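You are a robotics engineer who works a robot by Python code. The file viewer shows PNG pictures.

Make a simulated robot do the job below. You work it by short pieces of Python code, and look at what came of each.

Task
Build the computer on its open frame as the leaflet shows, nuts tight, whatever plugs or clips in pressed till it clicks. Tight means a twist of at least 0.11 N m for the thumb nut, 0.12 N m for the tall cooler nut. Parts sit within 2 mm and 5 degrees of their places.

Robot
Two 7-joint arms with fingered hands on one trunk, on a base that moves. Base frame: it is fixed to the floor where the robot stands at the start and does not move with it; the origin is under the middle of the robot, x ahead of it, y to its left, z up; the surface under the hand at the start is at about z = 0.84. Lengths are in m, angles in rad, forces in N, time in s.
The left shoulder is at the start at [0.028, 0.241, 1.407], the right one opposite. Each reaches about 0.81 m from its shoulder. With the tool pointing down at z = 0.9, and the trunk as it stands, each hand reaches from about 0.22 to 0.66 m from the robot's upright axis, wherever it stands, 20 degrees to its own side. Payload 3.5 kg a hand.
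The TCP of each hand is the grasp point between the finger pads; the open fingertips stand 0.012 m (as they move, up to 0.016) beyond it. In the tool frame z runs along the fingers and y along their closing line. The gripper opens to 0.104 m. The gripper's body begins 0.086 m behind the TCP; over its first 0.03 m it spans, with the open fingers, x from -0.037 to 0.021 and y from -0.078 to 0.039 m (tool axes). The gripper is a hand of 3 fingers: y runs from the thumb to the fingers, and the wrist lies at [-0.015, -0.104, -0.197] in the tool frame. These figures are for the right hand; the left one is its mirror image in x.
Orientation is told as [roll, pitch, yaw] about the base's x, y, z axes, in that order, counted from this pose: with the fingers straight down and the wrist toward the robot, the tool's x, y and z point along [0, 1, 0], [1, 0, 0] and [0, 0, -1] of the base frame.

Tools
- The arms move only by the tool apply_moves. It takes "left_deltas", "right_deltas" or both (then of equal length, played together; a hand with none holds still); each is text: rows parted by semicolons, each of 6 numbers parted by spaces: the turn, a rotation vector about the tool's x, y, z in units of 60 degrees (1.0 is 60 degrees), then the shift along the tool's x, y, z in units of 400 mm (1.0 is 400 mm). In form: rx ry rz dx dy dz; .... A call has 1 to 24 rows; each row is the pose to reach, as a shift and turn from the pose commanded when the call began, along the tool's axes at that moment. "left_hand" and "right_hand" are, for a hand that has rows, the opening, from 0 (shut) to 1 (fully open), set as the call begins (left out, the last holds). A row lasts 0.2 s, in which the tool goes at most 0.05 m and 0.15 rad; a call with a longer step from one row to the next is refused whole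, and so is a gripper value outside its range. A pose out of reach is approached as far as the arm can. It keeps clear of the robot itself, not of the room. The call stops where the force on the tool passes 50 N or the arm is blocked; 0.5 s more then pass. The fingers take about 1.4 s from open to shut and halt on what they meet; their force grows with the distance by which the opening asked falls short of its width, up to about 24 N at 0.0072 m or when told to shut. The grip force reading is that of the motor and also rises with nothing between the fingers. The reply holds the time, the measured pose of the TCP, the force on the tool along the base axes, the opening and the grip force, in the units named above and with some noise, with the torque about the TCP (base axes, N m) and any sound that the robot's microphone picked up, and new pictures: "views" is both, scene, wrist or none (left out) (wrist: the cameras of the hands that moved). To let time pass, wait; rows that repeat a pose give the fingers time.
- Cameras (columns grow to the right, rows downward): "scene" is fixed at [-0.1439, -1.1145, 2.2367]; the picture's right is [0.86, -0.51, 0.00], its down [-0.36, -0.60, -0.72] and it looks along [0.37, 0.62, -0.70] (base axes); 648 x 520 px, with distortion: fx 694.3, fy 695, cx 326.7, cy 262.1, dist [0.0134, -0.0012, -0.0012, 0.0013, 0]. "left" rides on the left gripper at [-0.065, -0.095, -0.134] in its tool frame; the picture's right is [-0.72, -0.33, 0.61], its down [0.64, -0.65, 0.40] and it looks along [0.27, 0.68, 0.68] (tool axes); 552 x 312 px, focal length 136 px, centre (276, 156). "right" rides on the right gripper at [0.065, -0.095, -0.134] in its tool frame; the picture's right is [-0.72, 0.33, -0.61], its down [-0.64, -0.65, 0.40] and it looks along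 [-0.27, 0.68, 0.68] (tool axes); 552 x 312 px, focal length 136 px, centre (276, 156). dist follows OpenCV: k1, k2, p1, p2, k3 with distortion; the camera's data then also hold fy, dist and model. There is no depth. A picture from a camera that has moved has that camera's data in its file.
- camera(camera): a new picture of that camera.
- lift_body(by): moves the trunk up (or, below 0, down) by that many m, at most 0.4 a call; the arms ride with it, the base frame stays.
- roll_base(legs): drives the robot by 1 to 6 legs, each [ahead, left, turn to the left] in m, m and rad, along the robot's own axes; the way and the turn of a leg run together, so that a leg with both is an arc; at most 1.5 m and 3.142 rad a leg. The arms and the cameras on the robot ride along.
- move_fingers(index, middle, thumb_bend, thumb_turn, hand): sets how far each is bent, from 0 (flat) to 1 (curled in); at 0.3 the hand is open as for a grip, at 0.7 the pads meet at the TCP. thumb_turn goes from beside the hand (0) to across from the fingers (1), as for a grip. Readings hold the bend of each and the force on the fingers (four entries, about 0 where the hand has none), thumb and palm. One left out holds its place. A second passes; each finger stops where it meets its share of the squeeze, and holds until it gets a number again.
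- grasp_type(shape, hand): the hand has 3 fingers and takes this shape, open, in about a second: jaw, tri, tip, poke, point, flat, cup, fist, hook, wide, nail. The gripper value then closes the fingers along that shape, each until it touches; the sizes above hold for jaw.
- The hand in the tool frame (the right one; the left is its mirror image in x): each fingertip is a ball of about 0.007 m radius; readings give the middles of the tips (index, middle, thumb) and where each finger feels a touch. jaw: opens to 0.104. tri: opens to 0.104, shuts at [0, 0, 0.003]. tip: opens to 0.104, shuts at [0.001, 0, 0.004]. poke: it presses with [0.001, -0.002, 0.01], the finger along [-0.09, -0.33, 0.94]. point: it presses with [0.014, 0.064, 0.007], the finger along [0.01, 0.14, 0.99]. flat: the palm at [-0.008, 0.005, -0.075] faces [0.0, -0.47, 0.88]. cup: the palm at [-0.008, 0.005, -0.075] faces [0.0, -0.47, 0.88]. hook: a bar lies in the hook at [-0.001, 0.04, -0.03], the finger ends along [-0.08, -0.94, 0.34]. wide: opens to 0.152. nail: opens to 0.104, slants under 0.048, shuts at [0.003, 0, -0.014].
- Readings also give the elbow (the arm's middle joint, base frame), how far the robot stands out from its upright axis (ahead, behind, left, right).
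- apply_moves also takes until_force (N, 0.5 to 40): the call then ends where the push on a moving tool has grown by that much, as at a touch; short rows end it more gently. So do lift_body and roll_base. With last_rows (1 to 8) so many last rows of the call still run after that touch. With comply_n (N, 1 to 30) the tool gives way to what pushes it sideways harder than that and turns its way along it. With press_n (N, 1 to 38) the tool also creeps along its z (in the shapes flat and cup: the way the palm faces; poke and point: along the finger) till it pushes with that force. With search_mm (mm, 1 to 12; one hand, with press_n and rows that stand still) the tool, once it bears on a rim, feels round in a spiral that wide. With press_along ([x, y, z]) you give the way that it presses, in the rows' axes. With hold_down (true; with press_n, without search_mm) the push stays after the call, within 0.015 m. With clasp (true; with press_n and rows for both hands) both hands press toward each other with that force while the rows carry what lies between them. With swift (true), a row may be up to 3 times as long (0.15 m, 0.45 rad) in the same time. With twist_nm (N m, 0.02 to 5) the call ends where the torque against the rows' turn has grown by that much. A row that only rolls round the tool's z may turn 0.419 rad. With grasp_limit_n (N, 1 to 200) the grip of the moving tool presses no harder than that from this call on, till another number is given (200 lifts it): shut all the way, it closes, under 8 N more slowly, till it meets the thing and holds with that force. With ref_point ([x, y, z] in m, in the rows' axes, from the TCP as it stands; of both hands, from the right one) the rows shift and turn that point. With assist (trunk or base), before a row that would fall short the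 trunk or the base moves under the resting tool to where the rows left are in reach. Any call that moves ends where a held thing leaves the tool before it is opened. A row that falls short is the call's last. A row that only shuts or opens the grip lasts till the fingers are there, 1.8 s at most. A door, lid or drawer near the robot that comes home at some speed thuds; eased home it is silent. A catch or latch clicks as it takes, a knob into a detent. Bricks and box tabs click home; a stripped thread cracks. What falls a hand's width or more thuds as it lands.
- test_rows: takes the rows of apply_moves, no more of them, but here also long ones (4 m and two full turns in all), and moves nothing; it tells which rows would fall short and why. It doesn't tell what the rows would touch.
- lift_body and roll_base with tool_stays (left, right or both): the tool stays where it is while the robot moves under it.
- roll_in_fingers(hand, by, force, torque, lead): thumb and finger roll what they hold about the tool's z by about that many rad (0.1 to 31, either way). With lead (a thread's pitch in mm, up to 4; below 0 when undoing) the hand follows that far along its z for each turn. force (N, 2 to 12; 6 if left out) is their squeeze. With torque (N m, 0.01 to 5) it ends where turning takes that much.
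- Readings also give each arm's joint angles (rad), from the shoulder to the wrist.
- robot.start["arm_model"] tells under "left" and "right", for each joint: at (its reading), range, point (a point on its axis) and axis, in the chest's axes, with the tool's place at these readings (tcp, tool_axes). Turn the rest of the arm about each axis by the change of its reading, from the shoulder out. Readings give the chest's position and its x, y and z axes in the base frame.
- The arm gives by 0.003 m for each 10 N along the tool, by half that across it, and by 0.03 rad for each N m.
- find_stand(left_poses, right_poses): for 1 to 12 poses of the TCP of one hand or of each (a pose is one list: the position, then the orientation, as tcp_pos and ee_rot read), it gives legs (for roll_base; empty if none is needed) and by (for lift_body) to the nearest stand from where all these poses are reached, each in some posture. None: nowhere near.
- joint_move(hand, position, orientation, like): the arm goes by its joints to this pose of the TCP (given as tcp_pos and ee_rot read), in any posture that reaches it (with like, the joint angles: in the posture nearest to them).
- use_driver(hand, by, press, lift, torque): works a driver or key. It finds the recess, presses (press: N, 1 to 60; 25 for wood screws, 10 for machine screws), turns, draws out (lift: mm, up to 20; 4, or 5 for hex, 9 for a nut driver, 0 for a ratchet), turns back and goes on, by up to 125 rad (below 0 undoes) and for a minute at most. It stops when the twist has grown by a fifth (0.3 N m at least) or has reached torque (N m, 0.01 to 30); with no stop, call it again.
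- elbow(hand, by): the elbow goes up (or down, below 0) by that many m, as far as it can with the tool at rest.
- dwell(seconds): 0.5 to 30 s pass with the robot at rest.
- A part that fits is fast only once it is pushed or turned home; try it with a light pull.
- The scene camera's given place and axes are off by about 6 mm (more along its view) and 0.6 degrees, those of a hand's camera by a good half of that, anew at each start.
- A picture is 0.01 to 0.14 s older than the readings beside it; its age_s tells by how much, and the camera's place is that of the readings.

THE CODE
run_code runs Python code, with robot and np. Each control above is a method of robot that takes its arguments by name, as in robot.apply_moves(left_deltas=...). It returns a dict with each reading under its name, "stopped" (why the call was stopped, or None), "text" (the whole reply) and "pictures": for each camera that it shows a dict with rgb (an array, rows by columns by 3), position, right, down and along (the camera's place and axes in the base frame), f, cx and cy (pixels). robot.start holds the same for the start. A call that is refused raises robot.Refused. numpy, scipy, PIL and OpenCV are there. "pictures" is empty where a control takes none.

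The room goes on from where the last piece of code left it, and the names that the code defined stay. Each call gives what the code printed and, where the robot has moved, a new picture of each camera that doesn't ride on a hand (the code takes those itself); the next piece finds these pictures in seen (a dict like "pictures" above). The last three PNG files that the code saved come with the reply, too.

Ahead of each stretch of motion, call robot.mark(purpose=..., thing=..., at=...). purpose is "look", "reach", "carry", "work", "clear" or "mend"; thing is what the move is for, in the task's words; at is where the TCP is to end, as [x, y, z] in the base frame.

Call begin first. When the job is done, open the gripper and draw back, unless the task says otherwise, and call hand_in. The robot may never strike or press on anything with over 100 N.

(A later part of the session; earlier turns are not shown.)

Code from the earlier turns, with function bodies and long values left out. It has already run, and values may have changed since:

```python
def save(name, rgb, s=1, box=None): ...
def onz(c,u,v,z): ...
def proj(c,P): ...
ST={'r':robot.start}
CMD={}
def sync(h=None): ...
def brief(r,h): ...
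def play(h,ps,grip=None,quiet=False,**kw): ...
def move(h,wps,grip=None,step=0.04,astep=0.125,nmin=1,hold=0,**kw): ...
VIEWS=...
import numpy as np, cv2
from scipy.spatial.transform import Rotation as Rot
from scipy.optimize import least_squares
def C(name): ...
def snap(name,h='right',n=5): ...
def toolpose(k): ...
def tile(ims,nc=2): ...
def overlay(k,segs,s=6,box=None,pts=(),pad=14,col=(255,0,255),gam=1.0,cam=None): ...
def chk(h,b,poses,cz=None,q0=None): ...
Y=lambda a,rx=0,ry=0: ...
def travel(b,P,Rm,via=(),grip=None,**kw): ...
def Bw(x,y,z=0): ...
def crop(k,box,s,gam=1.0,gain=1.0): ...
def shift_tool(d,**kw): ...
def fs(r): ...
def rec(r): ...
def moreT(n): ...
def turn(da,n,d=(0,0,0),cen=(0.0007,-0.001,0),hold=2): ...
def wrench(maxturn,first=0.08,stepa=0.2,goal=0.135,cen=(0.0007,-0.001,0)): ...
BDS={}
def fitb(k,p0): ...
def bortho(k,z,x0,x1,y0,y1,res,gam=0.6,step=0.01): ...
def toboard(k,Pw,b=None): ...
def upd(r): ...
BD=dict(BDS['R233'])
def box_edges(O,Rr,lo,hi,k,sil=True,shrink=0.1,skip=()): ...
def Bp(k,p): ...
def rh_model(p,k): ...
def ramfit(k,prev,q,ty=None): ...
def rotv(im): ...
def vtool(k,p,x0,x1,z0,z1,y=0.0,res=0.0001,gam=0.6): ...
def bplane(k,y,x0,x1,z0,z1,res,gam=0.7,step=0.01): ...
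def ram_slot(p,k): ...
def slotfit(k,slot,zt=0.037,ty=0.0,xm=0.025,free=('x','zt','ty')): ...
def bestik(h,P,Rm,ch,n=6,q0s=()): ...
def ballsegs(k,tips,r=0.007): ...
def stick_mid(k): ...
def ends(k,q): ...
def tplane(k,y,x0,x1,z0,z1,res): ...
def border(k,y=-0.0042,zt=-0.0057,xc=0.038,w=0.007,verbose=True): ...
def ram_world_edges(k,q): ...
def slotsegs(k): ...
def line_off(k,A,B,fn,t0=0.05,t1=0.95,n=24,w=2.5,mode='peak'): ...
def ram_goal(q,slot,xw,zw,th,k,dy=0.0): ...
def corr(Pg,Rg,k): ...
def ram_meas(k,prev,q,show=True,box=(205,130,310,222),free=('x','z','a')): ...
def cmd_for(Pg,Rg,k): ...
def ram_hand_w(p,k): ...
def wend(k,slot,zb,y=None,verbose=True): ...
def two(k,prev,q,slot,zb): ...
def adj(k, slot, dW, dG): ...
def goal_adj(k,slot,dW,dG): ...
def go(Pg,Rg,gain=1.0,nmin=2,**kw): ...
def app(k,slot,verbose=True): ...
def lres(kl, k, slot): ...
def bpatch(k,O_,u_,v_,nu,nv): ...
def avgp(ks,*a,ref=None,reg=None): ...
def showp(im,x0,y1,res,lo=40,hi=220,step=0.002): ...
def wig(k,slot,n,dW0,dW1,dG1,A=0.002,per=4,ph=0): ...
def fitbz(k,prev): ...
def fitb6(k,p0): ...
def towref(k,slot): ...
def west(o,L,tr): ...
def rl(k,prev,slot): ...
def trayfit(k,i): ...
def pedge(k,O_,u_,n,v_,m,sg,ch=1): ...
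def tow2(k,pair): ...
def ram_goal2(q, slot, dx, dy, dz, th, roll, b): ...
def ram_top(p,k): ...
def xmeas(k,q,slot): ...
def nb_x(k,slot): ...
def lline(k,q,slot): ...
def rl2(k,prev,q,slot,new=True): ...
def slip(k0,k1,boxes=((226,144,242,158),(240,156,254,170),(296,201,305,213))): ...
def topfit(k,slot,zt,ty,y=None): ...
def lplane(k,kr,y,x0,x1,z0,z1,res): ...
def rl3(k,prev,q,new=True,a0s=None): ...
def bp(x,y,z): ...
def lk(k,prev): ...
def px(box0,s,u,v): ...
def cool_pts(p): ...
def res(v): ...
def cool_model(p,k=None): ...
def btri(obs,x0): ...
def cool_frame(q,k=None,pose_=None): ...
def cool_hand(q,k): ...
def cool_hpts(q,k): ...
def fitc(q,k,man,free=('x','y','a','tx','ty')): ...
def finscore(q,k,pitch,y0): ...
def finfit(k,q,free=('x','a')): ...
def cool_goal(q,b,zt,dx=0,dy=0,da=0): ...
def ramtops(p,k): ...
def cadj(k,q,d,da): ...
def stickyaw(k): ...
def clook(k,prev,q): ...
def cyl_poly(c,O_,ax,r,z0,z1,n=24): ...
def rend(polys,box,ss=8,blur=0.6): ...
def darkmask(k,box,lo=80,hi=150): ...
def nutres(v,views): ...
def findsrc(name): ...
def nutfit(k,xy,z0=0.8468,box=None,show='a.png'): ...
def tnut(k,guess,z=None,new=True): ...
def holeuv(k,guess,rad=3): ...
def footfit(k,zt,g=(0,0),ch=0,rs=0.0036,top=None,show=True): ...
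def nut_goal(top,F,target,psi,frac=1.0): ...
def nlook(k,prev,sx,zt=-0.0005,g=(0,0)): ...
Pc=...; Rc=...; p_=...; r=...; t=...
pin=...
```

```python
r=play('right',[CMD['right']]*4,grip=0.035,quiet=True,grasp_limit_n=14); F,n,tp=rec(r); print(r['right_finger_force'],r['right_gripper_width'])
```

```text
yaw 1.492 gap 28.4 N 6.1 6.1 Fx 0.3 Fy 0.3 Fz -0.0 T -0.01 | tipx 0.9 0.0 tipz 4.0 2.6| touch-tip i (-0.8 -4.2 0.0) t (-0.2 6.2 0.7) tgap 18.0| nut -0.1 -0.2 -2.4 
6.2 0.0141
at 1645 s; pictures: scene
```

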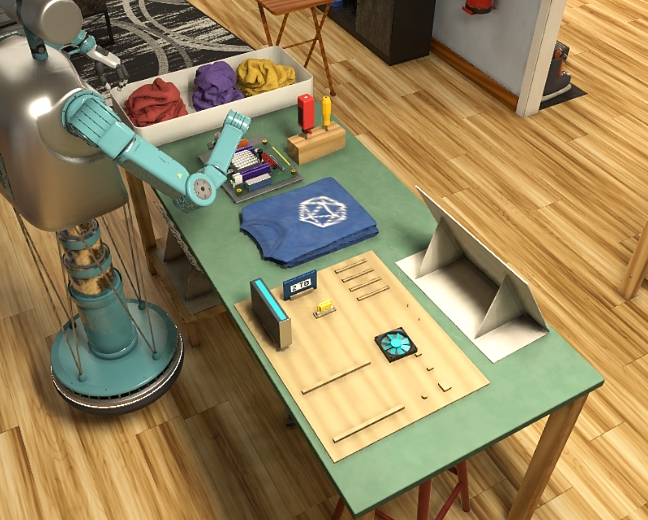

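```python
Pc,Rc=CMD['right']
r=play('right',[(Pc,Rc)],grip=0.2,quiet=True)
r=move('right',[(Pc+Rc@np.array([-0.0003,0.0,-0.0003]),Y(1.45))],astep=0.02,quiet=True)
p_,t=tnut('R388',pin)
if abs(t[0]-0.0008)<=0.0007: pin=p_; print(wrench(1.6,goal=0.15))
```

```text
R388 nut top in tool [ 1.7 -1.  -1.9] world [0.5071 0.6018 0.9183] TCP [0.5089 0.6026 0.9164] err [ 0.1  0.1 -0.8]
at 1647 s; pictures: scene
```

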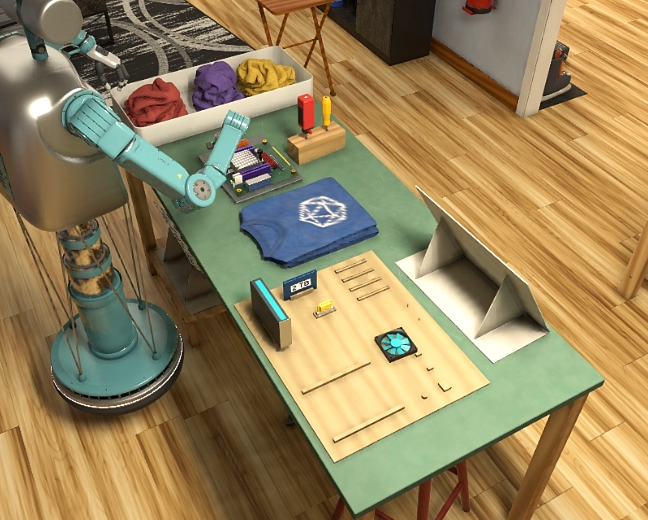

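```python
print(wrench(1.6,goal=0.15))
```

```text
yaw 1.455 gap 25.9 N 10.7 12.4 Fx -2.2 Fy -1.2 Fz -0.1 T -0.01 | tipx 0.8 -1.0 tipz 2.5 2.9| touch-tip i (1.9 -3.7 -0.1) t (1.8 4.0 0.4) tgap 18.3| nut 2.9 1.2 -2.2 
yaw 1.376 gap 25.1 N 10.5 13.5 Fx -3.9 Fy -1.9 Fz -0.3 T 0.01 | tipx 1.6 -1.0 tipz 2.5 2.9| touch-tip i (1.6 -3.8 0.5) t (1.7 4.5 0.5) tgap 17.0| nut 2.9 1.1 -2.6 
side
at 1650 s; pictures: scene
```

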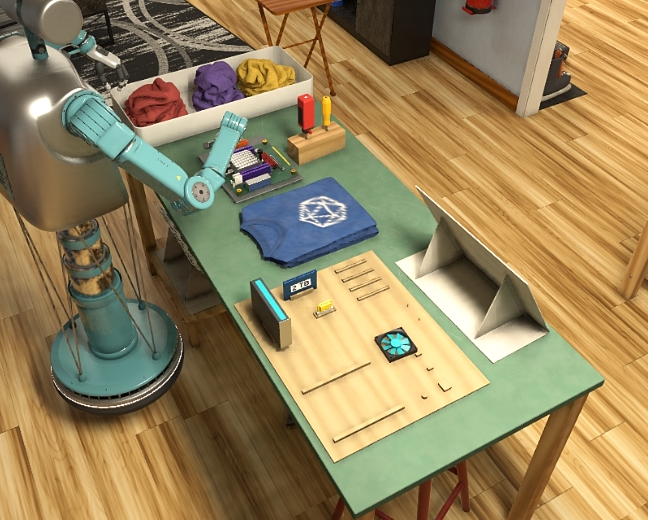

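```python
Pc,Rc=CMD['right']
r=play('right',[(Pc,Rc)],grip=0.2,quiet=True)
r=move('right',[(Pc+Rc@np.array([0.0011,0.0,-0.0003]),Y(1.32))],astep=0.02,quiet=True); print(r['right_fingertips'])
p_,t=tnut('R389',pin)
for k in ('R370','R386','R388','R389'):
    u=holeuv(k,pin if k!='R370' else Bp('R361',(0.032,0.004,0.0553)),3); print(k,u.round(2),toolpose(k)[0][2].round(4),VIEWS[k][1]['reading']['right_tcp_pos'][2],VIEWS[k][1]['reading']['right_fingertips'])
```

```text
[[0.0021, 0.0146, 0.0037], [-0.0089, -0.002, -0.0599], [-0.0007, -0.0169, 0.0036]]
R389 nut top in tool [-0.1 -0.8 -1. ] world [0.5084 0.6032 0.9183] TCP [0.5085 0.6041 0.9174] err [0.2 1.5 0.1]
R370 [269.32 181.88] 0.9172 0.9166 [[0.0003, 0.0171, 0.0047], [-0.0084, -0.0044, -0.0472], [0.0007, -0.019, 0.0029]]
R386 [269.21 182.15] 0.9176 0.9161 [[-0.0004, 0.0169, 0.0035], [-0.009, -0.0044, -0.0462], [0.0002, -0.0185, 0.0035]]
R388 [268.66 181.95] 0.9164 0.9162 [[0.0005, 0.0171, 0.0041], [-0.0089, -0.0034, -0.0482], [-0.0004, -0.0181, 0.0034]]
R389 [269.27 182.93] 0.9174 0.9172 [[0.0021, 0.0146, 0.0037], [-0.0089, -0.002, -0.0599], [-0.0007, -0.0169, 0.0036]]
at 1653 s; pictures: scene
```

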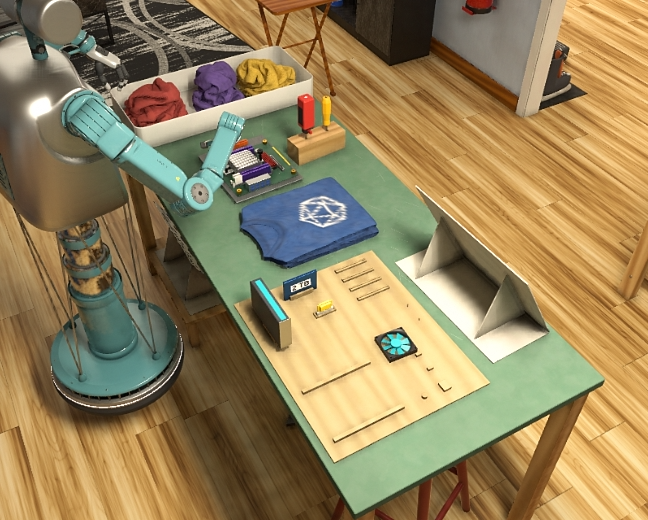

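```python
Pc,Rc=CMD['right']
r=move('right',[(Pc+Rc@np.array([-0.0004,-0.0002,0.0]),Y(1.28))],astep=0.02,quiet=True); print(r['right_fingertips'],r['right_finger forces'],r['right_gripper_width'])
p_,t=tnut('R390',pin); print(holeuv('R390',pin,3))
xe=t[0]-0.48*(-0.001-t[2]); print(xe)
if abs(xe-0.0005)<=0.00045: pin=p_; print(wrench(1.5,goal=0.15))
```

```text
[[0.0021, 0.0146, 0.0037], [-0.0089, -0.002, -0.0599], [0.0008, -0.016, 0.0025]] [0.0, 0.0, 0.0, 0.0, 2.1, 0.1] 0.0196
R390 nut top in tool [ 1.1 -0.3 -0.9] world [0.5079 0.603  0.9183] TCP [0.509  0.603  0.9174] err [0.4 0.7 0.1]
[268.7659 182.0571]
0.0011053028163571042
at 1654 s; pictures: scene
```

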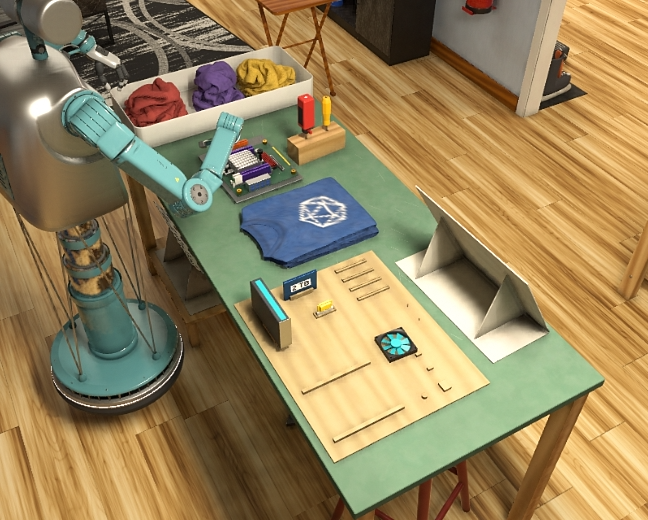

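```python
fs(ST['r']); print(ST['r']['right_wrist_force'],ST['r']['right_bend'])
save('a.png',tile([crop(k,(238,160,290,204),16,gam=0.55) for k in ('R389','R390')]))
```

```text
tips [[2.1, 14.6, 3.7], [-8.9, -2.0, -59.9], [0.8, -16.0, 2.5]] T [-0.02, 0.0, -0.01] touch [None, None, [-1.3, -10.2, 1.9]]
[-1.0, -1.6, -0.9] [0.64, 1.0, 0.62, 1.0]
at 1654 s; pictures: a.png
```

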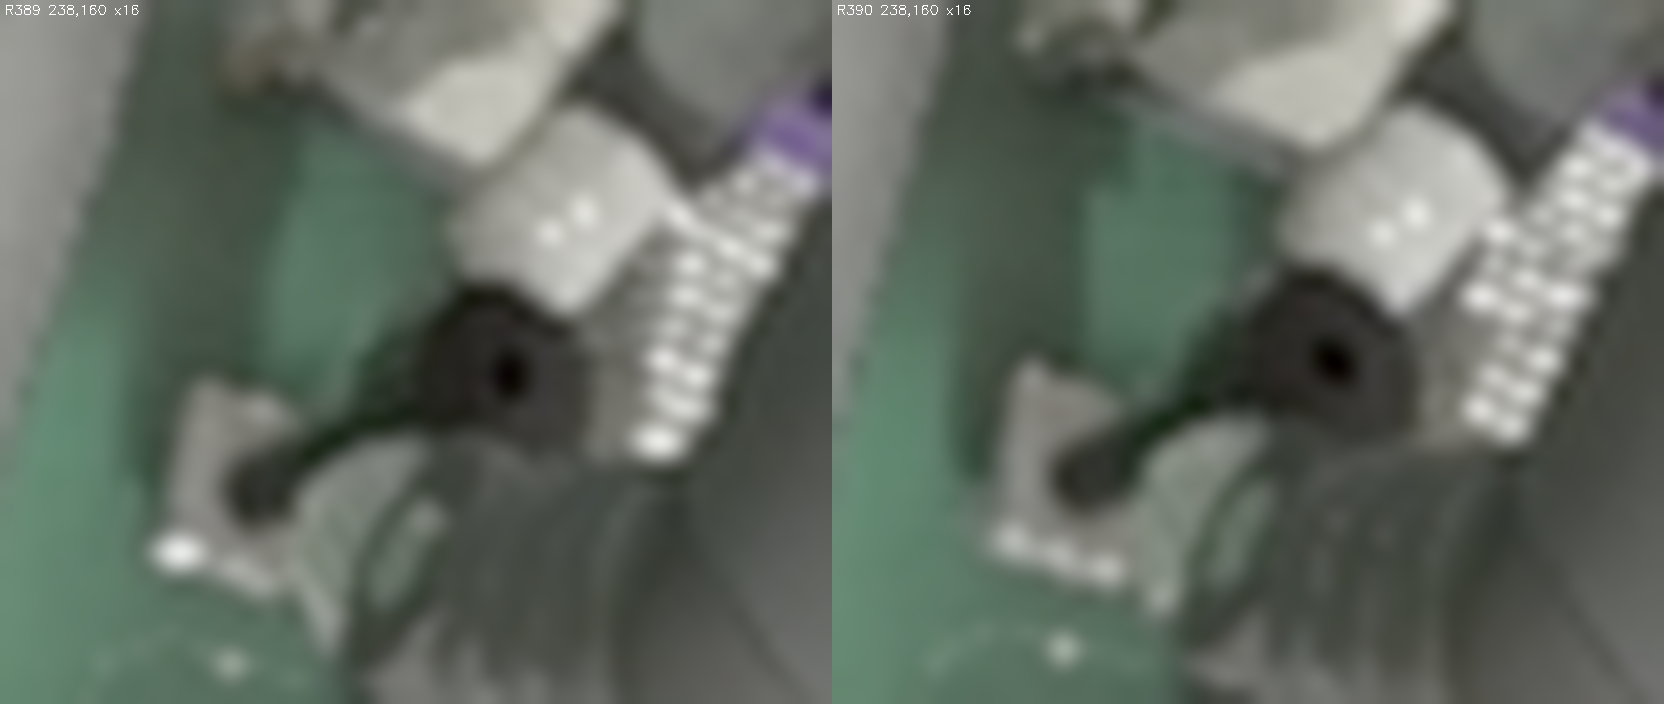

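```python
pin=p_; print(wrench(1.5,goal=0.15))
```

```text
yaw 1.282 gap 25.5 N 10.7 11.1 Fx 0.2 Fy -0.8 Fz -0.1 T 0.01 | tipx 0.9 0.8 tipz 2.7 2.6| touch-tip i (1.4 -3.8 0.3) t (-0.6 3.5 -1.0) tgap 18.3| nut 0.7 -1.1 -1.0 
yaw 1.205 gap 26.2 N 10.7 11.0 Fx 0.7 Fy -0.4 Fz -0.5 T 0.00 | tipx 0.9 0.2 tipz 2.7 2.0| touch-tip i (0.6 -4.6 0.1) t (-0.7 4.3 0.1) tgap 17.4| nut 0.4 -1.0 -1.2 
yaw 1.203 gap 24.9 N 15.3 15.0 Fx -0.5 Fy -0.1 Fz -0.2 T -0.08 | tipx 4.8 -0.6 tipz 3.7 1.6| touch-tip i (-0.9 -2.6 0.4) t (1.2 5.1 0.1) tgap 17.5| nut 1.9 -1.0 -0.6 
yaw 1.124 gap 25.2 N 16.4 17.4 Fx -0.9 Fy -0.9 Fz -0.2 T 0.02 | tipx 4.7 -1.3 tipz 3.6 2.0| touch-tip i (0.0 -4.8 1.2) t (1.2 3.2 0.4) tgap 17.9| nut 2.0 -0.8 -0.7 
yaw 1.129 gap 25.0 N 20.3 19.9 Fx -0.8 Fy -0.3 Fz -0.1 T 0.09 | tipx 2.7 2.1 tipz 3.4 2.3| touch-tip i (-0.6 -2.4 -1.1) t (-0.2 5.8 0.1) tgap 16.8| nut 1.9 -1.1 -0.7 
yaw 1.045 gap 24.5 N 19.5 21.8 Fx 0.5 Fy -1.9 Fz -0.0 T 0.11 | tipx 1.6 2.9 tipz 3.4 2.0| touch-tip i (0.0 -3.2 0.1) t (-0.4 3.8 0.1) tgap 17.5| nut 1.4 -1.0 -0.8 
yaw 0.964 gap 23.6 N 21.8 22.3 Fx 0.8 Fy -0.4 Fz -0.1 T 0.03 | tipx 1.6 1.2 tipz 3.4 2.2| touch-tip i (-1.0 -2.7 -0.8) t (0.0 3.0 -1.1) tgap 17.9| nut 0.7 0.3 -1.8 
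yaw 0.768 gap 25.1 N 23.5 20.9 Fx 1.6 Fy 2.4 Fz -0.2 T 0.07 | tipx 1.6 0.1 tipz 3.4 1.7| touch-tip i (-1.3 -2.7 -0.8) t (-0.4 4.8 0.3) tgap 17.6| nut 0.8 0.3 -0.7 
yaw 0.568 gap 24.4 N 22.1 23.0 Fx 3.2 Fy -1.3 Fz 0.8 T 0.07 | tipx 1.6 -0.9 tipz 3.4 1.9| touch-tip i (-2.4 -3.2 0.2) t (0.9 4.2 0.2) tgap 17.0| nut 1.0 -0.4 -0.8 
yaw 0.366 gap 24.4 N 25.0 21.7 Fx 0.1 Fy 2.7 Fz -0.5 T 0.13 | tipx 1.1 -2.0 tipz 2.7 2.2| touch-tip i (0.5 -3.4 0.7) t (1.3 5.3 -1.0) tgap 15.9| nut 0.6 -0.1 -0.8 
yaw 0.284 gap 24.1 N 23.6 23.1 Fx -1.0 Fy 0.7 Fz -0.3 T 0.17 | tipx 1.1 -0.4 tipz 2.7 1.9| touch-tip i (-0.6 -3.8 0.5) t (1.7 3.2 0.1) tgap 17.1| nut 1.1 -0.6 -0.8 
yaw 0.287 gap 24.9 N 23.4 23.3 Fx -1.6 Fy 0.7 Fz -0.2 T 0.14 | tipx 1.1 -0.1 tipz 2.7 2.1| touch-tip i (-0.7 -3.8 0.2) t (0.3 4.1 0.2) tgap 17.0| nut 0.9 -1.8 -2.4 
     T [0.17, 0.16, 0.14] mean 0.157
tight
at 1668 s; pictures: scene
```

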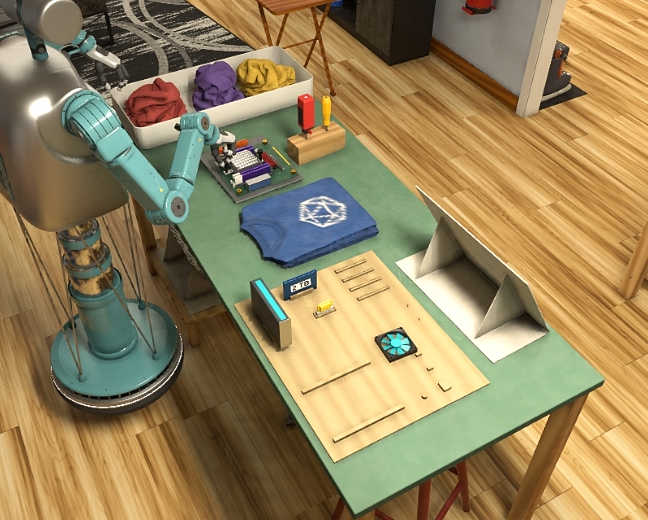

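```python
F,n,tp=turn(0.05,2,(0,0,0)); moreT(2)
# meanwhile: pictures of the plug and the fan that I already have
ims=[]
for k in ['R317','R318','R320','R344','R345','R354','R372','R189','R190','R213','R299']:
    u=proj(C(k),np.array([[0.49,-0.051,0.868]]))[0]; d=np.array([0.49,-0.051,0.868])-C(k)['position']
    if 30<u[0]<522 and 22<u[1]<290 and d@C(k)['along']>0:
        ims.append(crop(k,(max(0,int(u[0])-40),max(0,int(u[1])-30),int(u[0])+40,min(312,int(u[1])+30)),6.5,gam=0.9)); print(k,np.round(C(k)['position'],3),u.round())
save('a.png',tile(ims,3))
```

```text
yaw 0.238 gap 1.2 N 0.1 0.1 Fx 3.0 Fy 9.1 Fz 1.6 T -0.02 | tipx 1.6 9.4 tipz 2.3 -4.1| touch-tip i (nan nan nan) t (nan nan nan) tgap nan| nut -2.9 -5.7 -0.5 stopped in row 4 (right hand): the held 
yaw 0.237 gap 1.1 N 0.0 0.0 Fx 2.9 Fy 3.4 Fz -0.0 T -0.03 | tipx 1.2 9.7 tipz 3.4 -0.9| touch-tip i (nan nan nan) t (nan nan nan) tgap nan| nut -3.7 -3.9 1.2 
     T [-0.02, -0.06, -0.03] mean -0.037
R317 [ 0.562 -0.14   1.041] [142. 123.]
R318 [ 0.574 -0.15   1.016] [161.  99.]
R320 [ 0.569 -0.139  1.087] [156. 140.]
R344 [ 0.485 -0.046  1.091] [159. 233.]
R345 [ 0.485 -0.044  1.012] [165. 233.]
R189 [ 0.333 -0.112  1.007] [257. 125.]
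R190 [ 0.404 -0.233  1.032] [306. 204.]
R213 [0.408 0.056 1.039] [283. 191.]
R299 [ 0.574 -0.111  1.028] [123. 124.]
at 1671 s; pictures: scene, a.png
```

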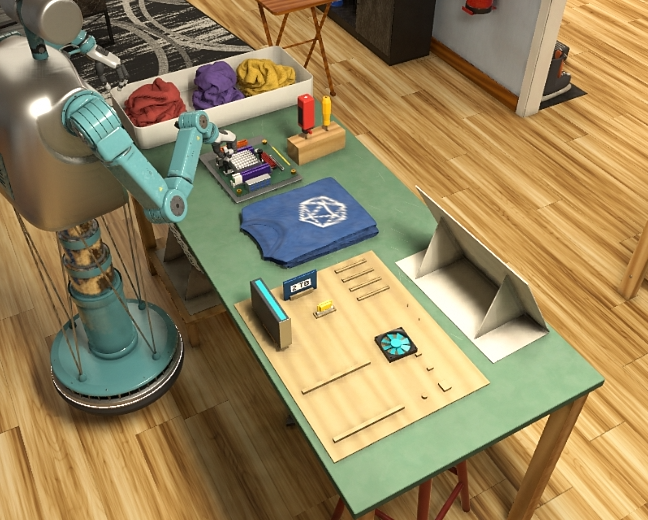

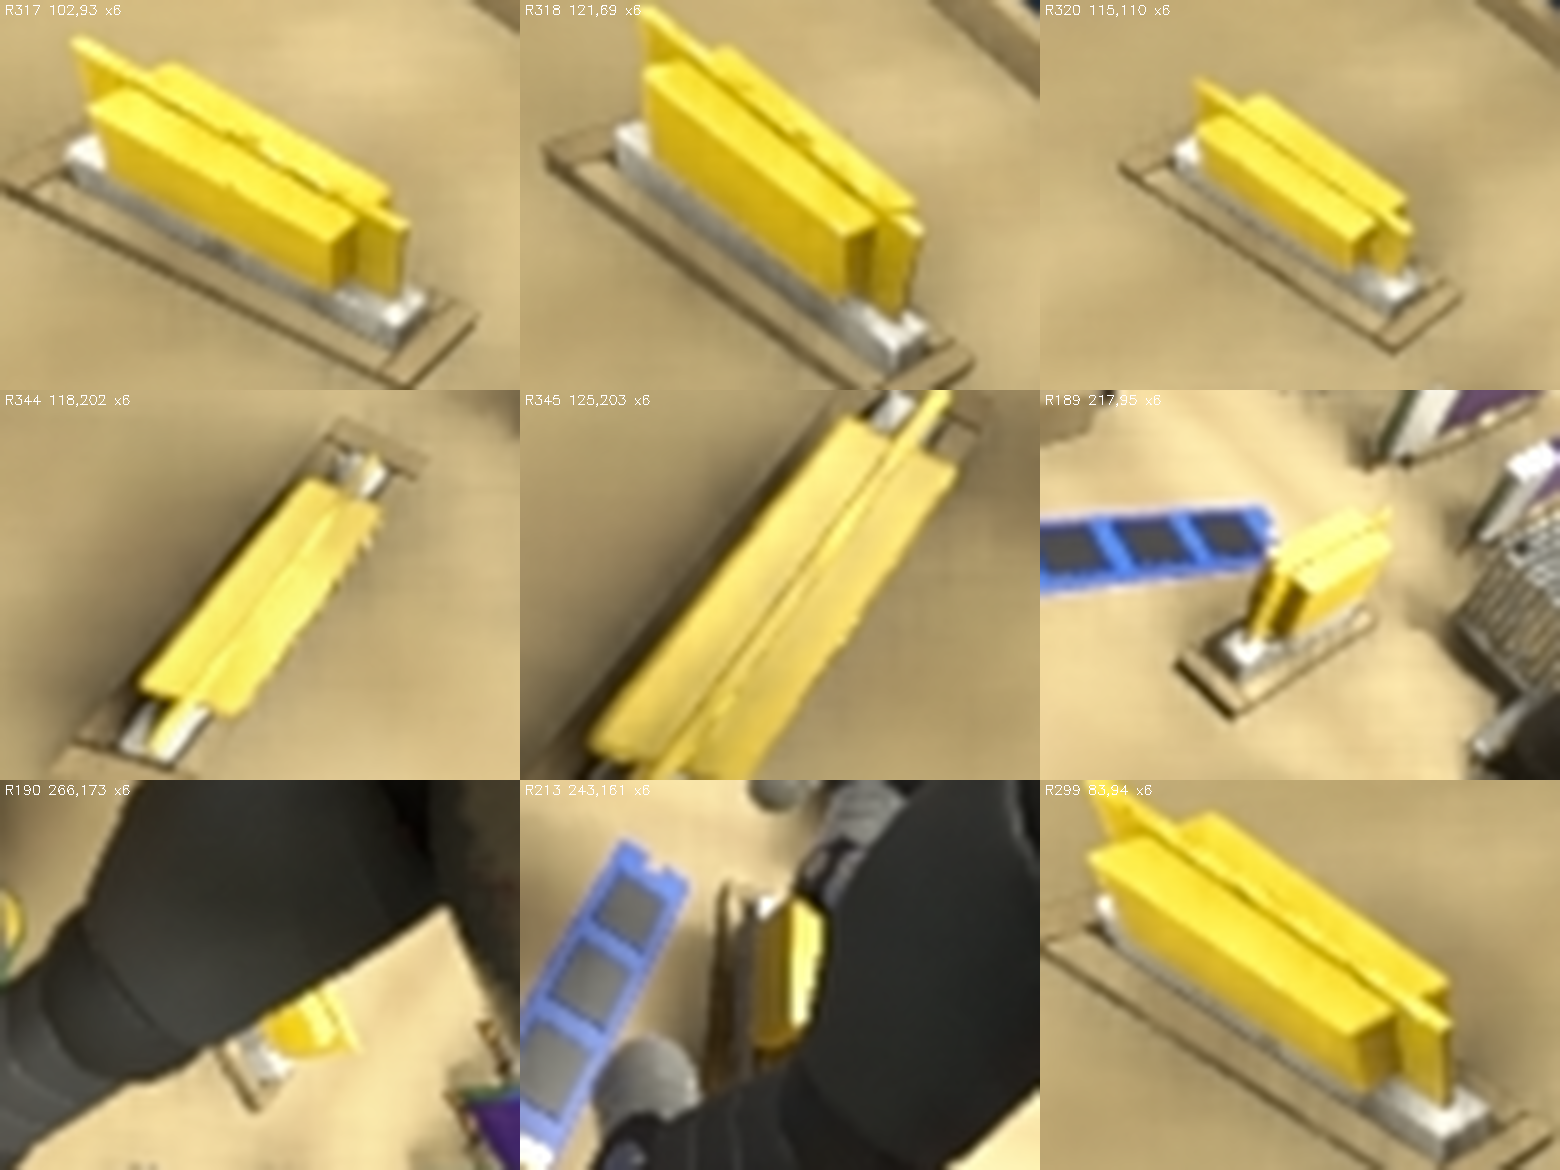

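```python
r=ST['r']; brief(r,'right'); fs(r)
snap('R391'); fitb('R391',BDS['R375']); print({k:round(float(BDS['R391'][k]),4) for k in 'xya'},toboard('R391',toolpose('R391')[0])*1e3)
save('a.png',crop('R391',(220,140,320,220),10,gam=0.55))
```

```text
t 1670.6 stop: None | P [0.5109 0.6075 0.9196] rpy [ 0.01  -0.013  0.237] F [3.1, 3.1, 0.2] T [0.03, -0.03, -0.03] w 0.0005 gf 23.8 [0.0, 0.0, 0.1, 0.1, 0.0, 0.1]
    left_mean force : [-0.11, 0.07, -0.29]
    right_mean force : [2.6, 3.56, 0.1]
   tips [[1.2, 5.9, 3.4], [-7.8, -3.6, -52.9], [9.7, 4.8, -0.9]] T [0.03, -0.03, -0.03] touch []
{'x': 0.5985, 'y': 0.5993, 'a': 0.0202} [-86.742    9.739   55.7898]
at 1671 s; pictures: a.png
```

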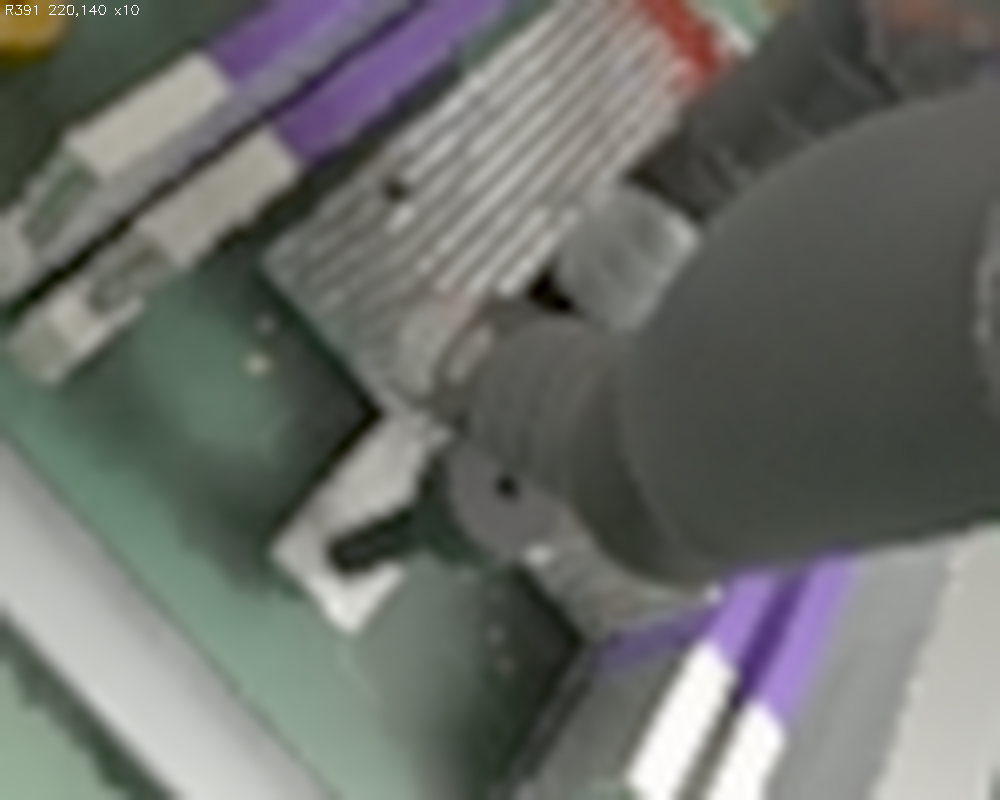

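```python
robot.mark(purpose="clear",thing="tall cooler nut",at=list(np.round(Bw(-0.085,0.008,0.09),3)))
sync('right'); Pc,Rc=CMD['right']
r=play('right',[(Pc+[0.001,0.001,0.004],Rc),(Pc+[0.001,0.001,0.012],Rc),(Pc+[0.001,0.001,0.022],Rc)],quiet=False,grasp_limit_n=8)
def plug_pts(p):
    D=Rot.from_euler('z',p['a']).as_matrix(); O_=np.array([p['x'],p['y'],0]); W=lambda *v:O_+D@np.array(v)
    return O_,D
def plug_boxes(p):
    return [((-p['bx'],-p['by'],p['zb']),(p['bx'],p['by'],p['zt'])),((-p['fx'],-p['fy'],p['zw']),(p['fx'],p['fy'],p['zf'])),((-p['wx'],-p['wy'],0.846),(p['wx'],p['wy'],p['zw']))]
def plug_wire(p,k):
    O_,D=plug_pts(p); out={}
    for i_,(lo,hi) in enumerate(plug_boxes(p)):
        for n,sg in box_edges(O_,D,np.array(lo),np.array(hi),k,sil=False,shrink=0).items(): out[(i_,n)]=sg
    return out
def kp(p):
    O_,D=plug_pts(p); W=lambda *v:O_+D@np.array(v); g=p.get
    return {'b--t':W(-g('bx'),-g('by'),g('zt')),'b+-t':W(g('bx'),-g('by'),g('zt')),'b++t':W(g('bx'),g('by'),g('zt')),'b-+t':W(-g('bx'),g('by'),g('zt')),
            'b+-b':W(g('bx'),-g('by'),g('zb')),'b--b':W(-g('bx'),-g('by'),g('zb')),'f-t':W(-g('fx'),0,g('zf')),'f+t':W(g('fx'),0,g('zf')),'f+b':W(g('fx'),-g('fy'),g('zw')),
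            'w--t':W(-g('wx'),-g('wy'),g('zw')),'w+-t':W(g('wx'),-g('wy'),g('zw')),'w++t':W(g('wx'),g('wy'),g('zw'))}
M={'R317':((102,93),(0,0),{'b--t':(88,108),'b+-t':(333,238),'b++t':(390,190),'b-+t':(172,62),'b+-b':(332,291),'b--b':(108,170),'f-t':(75,40),'f+t':(405,224),'f+b':(396,297),'w--t':(65,156),'w+-t':(397,321),'w++t':(425,296)}),
   'R318':((121,69),(520,0),{'b--t':(643,69),'b+-t':(846,236),'b++t':(918,207),'b-+t':(727,45),'b+-b':(838,301),'f+t':(919,228),'f+b':(899,316),'w--t':(614,130),'w+-t':(896,343),'w++t':(928,328)}),
   'R299':((83,94),(1040,780),{'b--t':(1088,857),'b+-t':(1356,1034),'b++t':(1447,981),'b-+t':(1213,812),'b+-b':(1364,1091),'f+t':(1446,1024),'f+b':(1444,1106),'w+-t':(1448,1133),'w++t':(1489,1107)}),
   'R344':((118,202),(0,390),{'b-+t':(139,686),'b--t':(236,717),'b++t':(313,477),'b+-t':(383,511),'f-t':(156,752),'f+t':(374,456)}),
   'R345':((125,203),(520,390),{'b-+t':(588,746),'b++t':(851,416),'b+-t':(958,466)}),
   'R189':((217,95),(1040,390),{'b--t':(1304,597),'f-t':(1278,563),'b+-t':(1391,543),'b--b':(1283,640),'w--t':(1247,668)})}
obs=[(k,n,px(b0,6.5,u[0]-o[0],u[1]-o[1])) for k,(b0,o,d) in M.items() for n,u in d.items()]
pp=dict(x=0.49,y=-0.051,a=0.0,bx=0.017,by=0.0065,zt=0.875,zb=0.86,fx=0.023,zf=0.878,zw=0.856,wx=0.025,wy=0.0045); names=list(pp)
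f=lambda v:np.concatenate([proj(C(k),kp(dict(zip(names,v),fy=0.001))[n][None])[0]-u for k,n,u in obs])
s=least_squares(f,[pp[n] for n in names],x_scale=1e-3,loss='soft_l1',f_scale=0.5); pp=dict(zip(names,s.x),fy=0.001); print({n:round(float(v),4) for n,v in pp.items()},np.abs(s.fun).mean())
save('a.png',tile([overlay(k,plug_wire(pp,k),s=520,pad=5,gam=0.9) for k in ('R317','R318','R344','R189','R299','R213')],3))
```

```text
t 1672.4 stop: None | P [0.513  0.6075 0.9384] rpy [ 0.007 -0.01   0.236] F [0.3, 0.0, 0.8] T [0.0, 0.0, -0.01] w 0.0 gf 8.3 [0.0, 0.0, 0.0, 0.1, 0.0, 0.0]
    right joints allow a turn about the tool's z of : [1.047, -3.84]
{'x': 0.49, 'y': -0.0516, 'a': -0.0073, 'bx': 0.0159, 'by': 0.0067, 'zt': 0.8816, 'zb': 0.8659, 'fx': 0.0216, 'zf': 0.8857, 'zw': 0.8603, 'wx': 0.0242, 'wy': 0.0036, 'fy': 0.001} 0.4045444144976795
at 1672 s; pictures: scene, a.png
```

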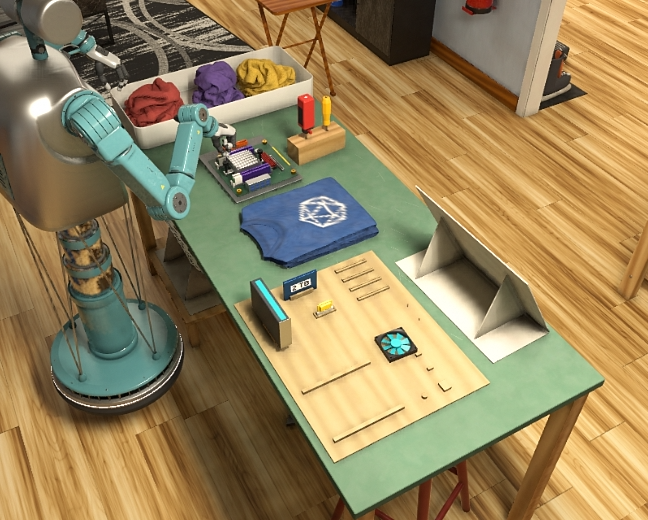

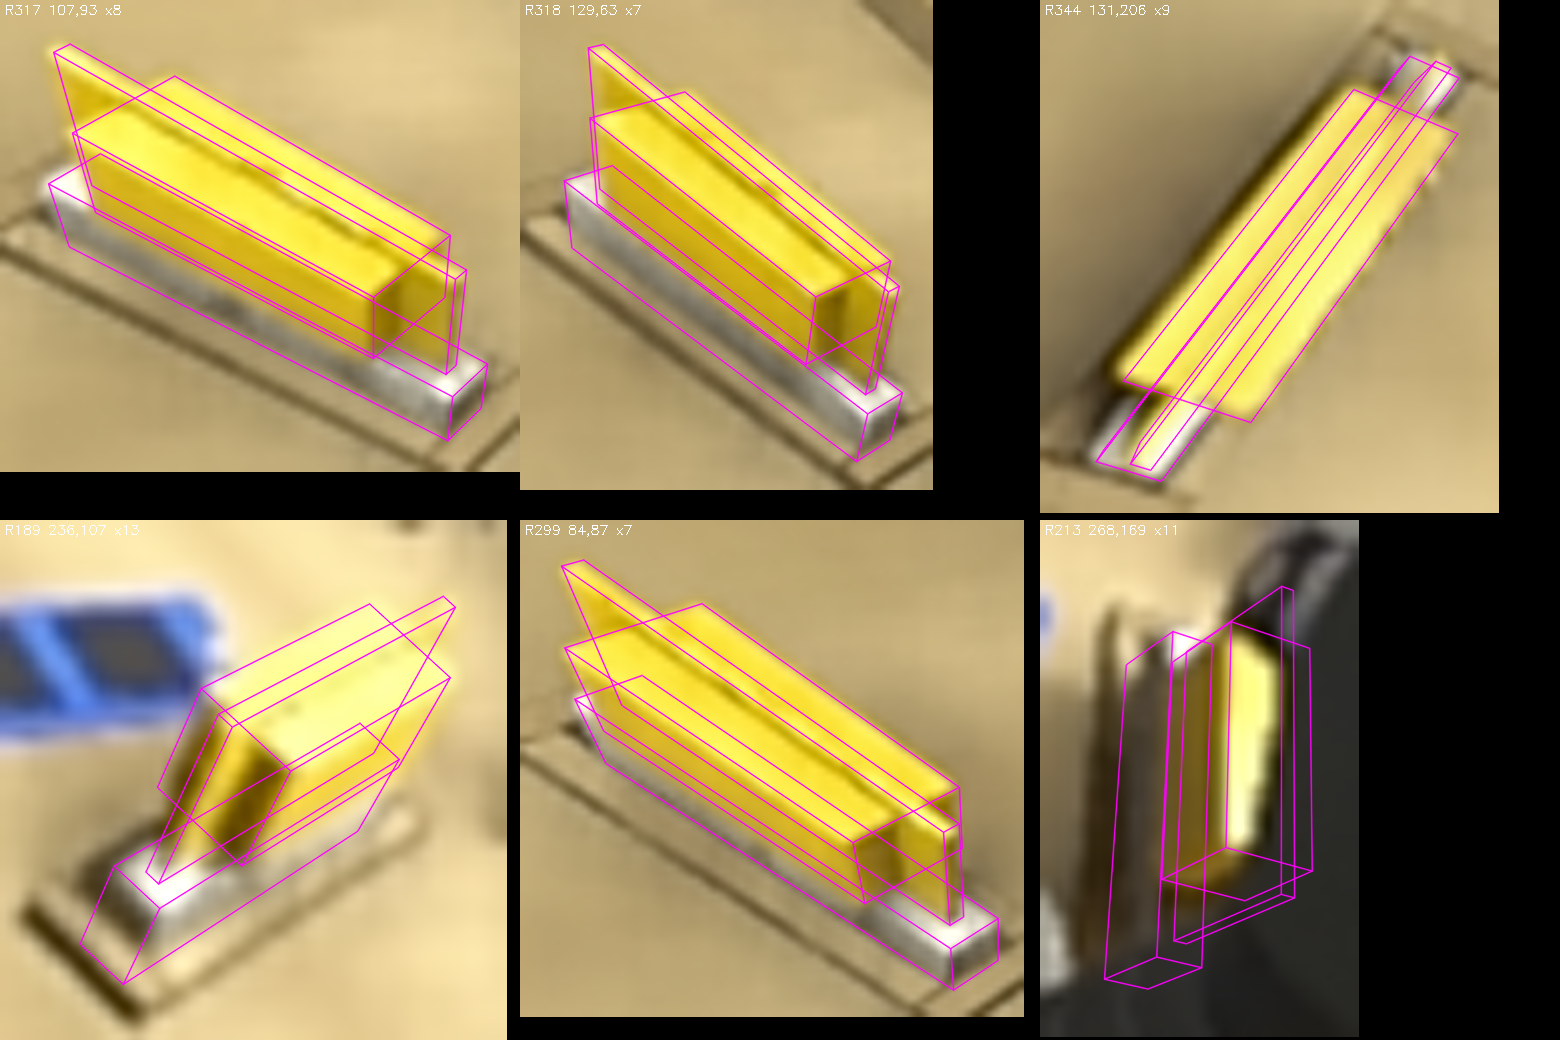

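```python
Pp=np.array([pp['x'],pp['y'],0.8812]); Rp=Y(np.pi/2+pp['a'])
for b_ in [(0.03,0.2,0.15),(0.03,0.15,0.1)]:
    print(b_); chk('right',b_,[(Pp+[0,0,0.085],Rp),(Pp,Rp)])
for b_ in [(0.04,0.68,0.2)]:
    print(b_); chk('right',b_,[(Bw(-0.0047,0.098,0.11),Y(1.59)),(Bw(-0.0047,0.098,0.036),Y(1.59))])
save('a.png',tile([bortho(k,0.012,-0.04,0.03,0.08,0.115,0.0001) for k in ('R339','R342','R348','R358')],4))
for k in ('R339','R342','R348','R358'): print(k,(toboard(k,C(k)['position'])*1e3).round())
```

```text
(0.03, 0.2, 0.15)
   [ 0.49  -0.052  0.966] err 0.0 [ 0.43  0.56  0.04  1.6   1.22 -1.85 -1.19] marg 0.15 elb [ 0.24 -0.17  1.06]
   [ 0.49  -0.052  0.881] err 0.0 [ 0.35  0.52  0.    1.43  1.15 -1.68 -1.38] marg 0.32 elb [ 0.23 -0.16  1.05]
(0.03, 0.15, 0.1)
   [ 0.49  -0.052  0.966] err 0.0 [ 0.52  0.47 -0.12  1.6   1.17 -1.8  -1.1 ] marg 0.2 elb [ 0.25 -0.2   1.06]
   [ 0.49  -0.052  0.881] err 0.0 [ 0.43  0.43 -0.16  1.43  1.1  -1.63 -1.29] marg 0.38 elb [ 0.23 -0.19  1.04]
(0.04, 0.68, 0.2)
   [0.593 0.697 0.973] err 0.0 [ 0.89  0.09 -0.33  1.08  0.9  -1.58 -1.04] marg 0.43 elb [0.36 0.48 1.11]
   [0.593 0.697 0.899] err 0.0 [ 0.84  0.07 -0.34  0.89  0.89 -1.41 -1.19] marg 0.47 elb [0.35 0.49 1.1 ]
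R339 [-126.  135.  201.]
R342 [-122.  127.  183.]
R348 [-126.   67.  187.]
R358 [-59. -73. 237.]
at 1672 s; pictures: a.png
```

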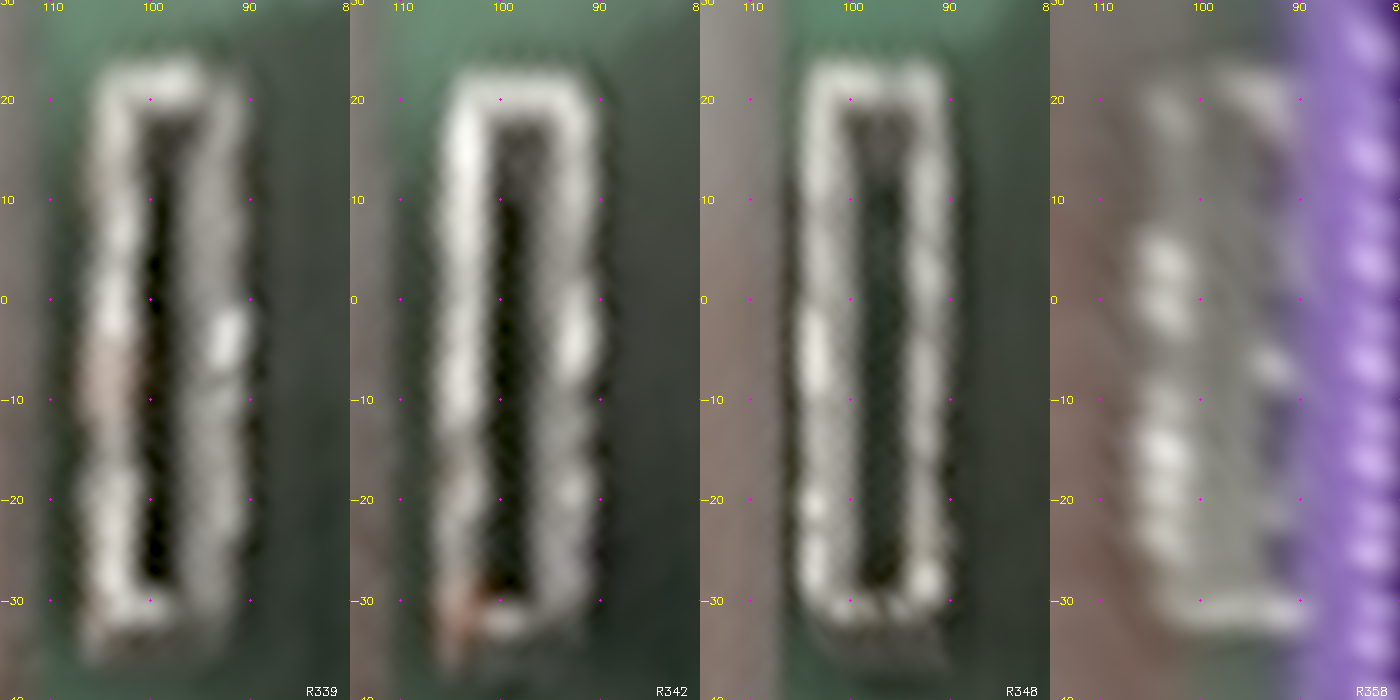

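```python
robot.mark(purpose="reach",thing="plug",at=[0.49,-0.052,0.881])
r=upd(robot.grasp_type(shape='jaw',hand='right'))
bP=np.array([0.02,0.14,0.1]); Pp=np.array([pp['x']-0.002,pp['y'],0.8812])
Pc,Rc=CMD['right']
r=travel(bP,np.r_[Pp[:2],0.955],Rp,via=[(Pc+[-0.005,-0.005,0.012],Y(0.5))],grip=0.3)
r=move('right',[(Pp+[0,0,0.024],Rp)],step=0.025,until_force=5); fs(r)
snap('R392')
def plug_edges(p,k):
    O_,D=plug_pts(p); W=lambda *v:O_+D@np.array(v); g=p.get
    return {'far':(W(-g('bx')+0.002,g('by'),g('zt')),W(g('bx')-0.002,g('by'),g('zt'))),'nb':(W(-g('bx')+0.002,-g('by'),g('zb')),W(-0.004,-g('by'),g('zb'))),
            'fe':(W(-g('fx'),0.001,g('zf')-0.002),W(-g('fx'),0.001,g('zw')+0.002)),'we':(W(-g('wx'),-0.003,g('zw')),W(-g('wx'),0.003,g('zw')))}
save('a.png',overlay('R392',plug_wire(pp,'R392'),s=900,pad=14,gam=0.8)); print(toolpose('R392')[0])
```

```text
base [0.025, 0.1356, 0.106] stop None
    right P [ 0.4961 -0.0528  0.9543] rpy [ 0.003 -0.001  1.568] F [0.0, 1.0, -0.5] T [-0.01, 0.02, 0.01] w 0.0318 gf 0.0 [0.1, 0.0, 0.0, 0.1, 0.0, 0.1]
t 1682.0 stop: None | P [ 0.4873 -0.0516  0.9043] rpy [ 0.003 -0.001  1.568] F [-0.5, 0.1, 0.3] T [0.02, 0.02, -0.03] w 0.0318 gf 0.2 [0.1, 0.0, 0.0, 0.0, 0.1, 0.0]
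    right joints allow a turn about the tool's z of : [2.967, -2.443]
   tips [[6.0, 23.5, 4.4], [-10.3, 21.7, 4.4], [-0.8, -22.7, 3.0]] T [0.02, 0.02, -0.03] touch []
[ 0.488  -0.0513  0.9044]
at 1682 s; pictures: scene, a.png
```

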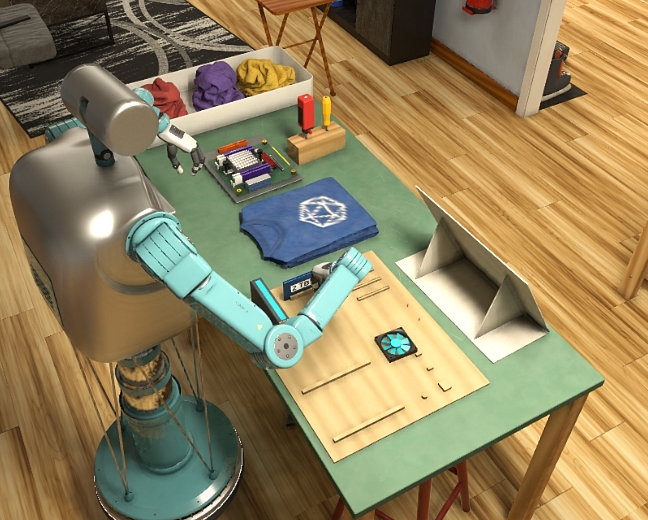

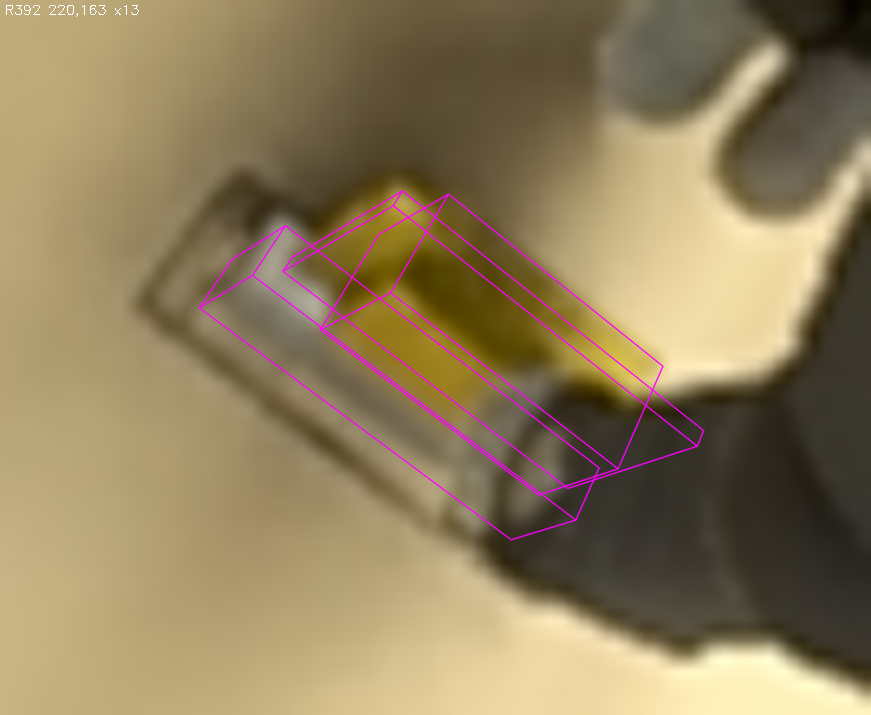

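```python
Pc,Rc=CMD['right']
r=move('right',[(np.array([Pc[0]-0.0005,Pc[1]+0.0003,0.8808]),Rc)],step=0.012,until_force=4,hold=1)
snap('R393')
if not r['stopped']:
    r=play('right',[CMD['right']]*3,grip=0,grasp_limit_n=14); fs(r); snap('R394')
    robot.mark(purpose="carry",thing="plug",at=list(np.round(Bw(-0.007,0.098,0.036),3)))
    Pc,Rc=CMD['right']; r=move('right',[(Pc+[0,0,0.02],Rc)],step=0.01); fs(r); snap('R395')
save('a.png',tile([overlay(k,plug_wire(pp,k) if k!='R395' else {},s=10,box=(228,150,292,205),gam=0.7,pts=[toolpose(k)[0]]) for k in ('R393','R394','R395')],3))
```

```text
t 1683.5 stop: None | P [ 0.4873 -0.0506  0.8806] rpy [ 0.003 -0.001  1.568] F [0.6, 0.3, -0.6] T [0.03, 0.0, 0.0] w 0.0318 gf 0.0 [0.0, 0.1, 0.0, 0.0, 0.1, 0.0]
    right joints allow a turn about the tool's z of : [2.793, -2.269]
t 1685.4 stop: None | P [ 0.4875 -0.0501  0.8806] rpy [ 0.003 -0.003  1.568] F [0.2, 0.4, 1.7] T [0.01, -0.03, 0.0] w 0.0074 gf 14.2 [10.2, 4.0, 0.0, 0.0, 13.5, 0.0]
    left_mean force : [-0.09, 0.01, 0.19]
    right_mean force : [0.13, 0.18, 0.7]
    right_touch : [[0.0073, 0.0054, 0.0051], [-0.0104, 0.0055, 0.003], [0.0003, -0.008, 0.003]]
    right joints allow a turn about the tool's z of : [2.793, -2.269]
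   tips [[6.4, 10.5, 4.8], [-11.5, 10.6, 3.7], [-0.1, -13.5, 2.9]] T [0.01, -0.03, 0.0] touch [[7.3, 5.4, 5.1], [-10.4, 5.5, 3.0], [0.3, -8.0, 3.0]]
t 1686.2 stop: None | P [ 0.487  -0.0505  0.8998] rpy [ 0.002 -0.001  1.568] F [-0.4, 0.6, -0.2] T [-0.03, 0.02, -0.01] w 0.0074 gf 13.7 [9.8, 3.6, 0.0, 0.0, 13.4, 0.0]
    right_touch : [[0.005, 0.0044, 0.0046], [-0.0115, 0.005, 0.0028], [-0.0003, -0.0092, 0.0032]]
    right joints allow a turn about the tool's z of : [2.967, -2.443]
   tips [[5.1, 10.0, 4.9], [-11.5, 10.6, 3.7], [-0.1, -13.5, 2.9]] T [-0.03, 0.02, -0.01] touch [[5.0, 4.4, 4.6], [-11.5, 5.0, 2.8], [-0.3, -9.2, 3.2]]
at 1686 s; pictures: scene, a.png
```

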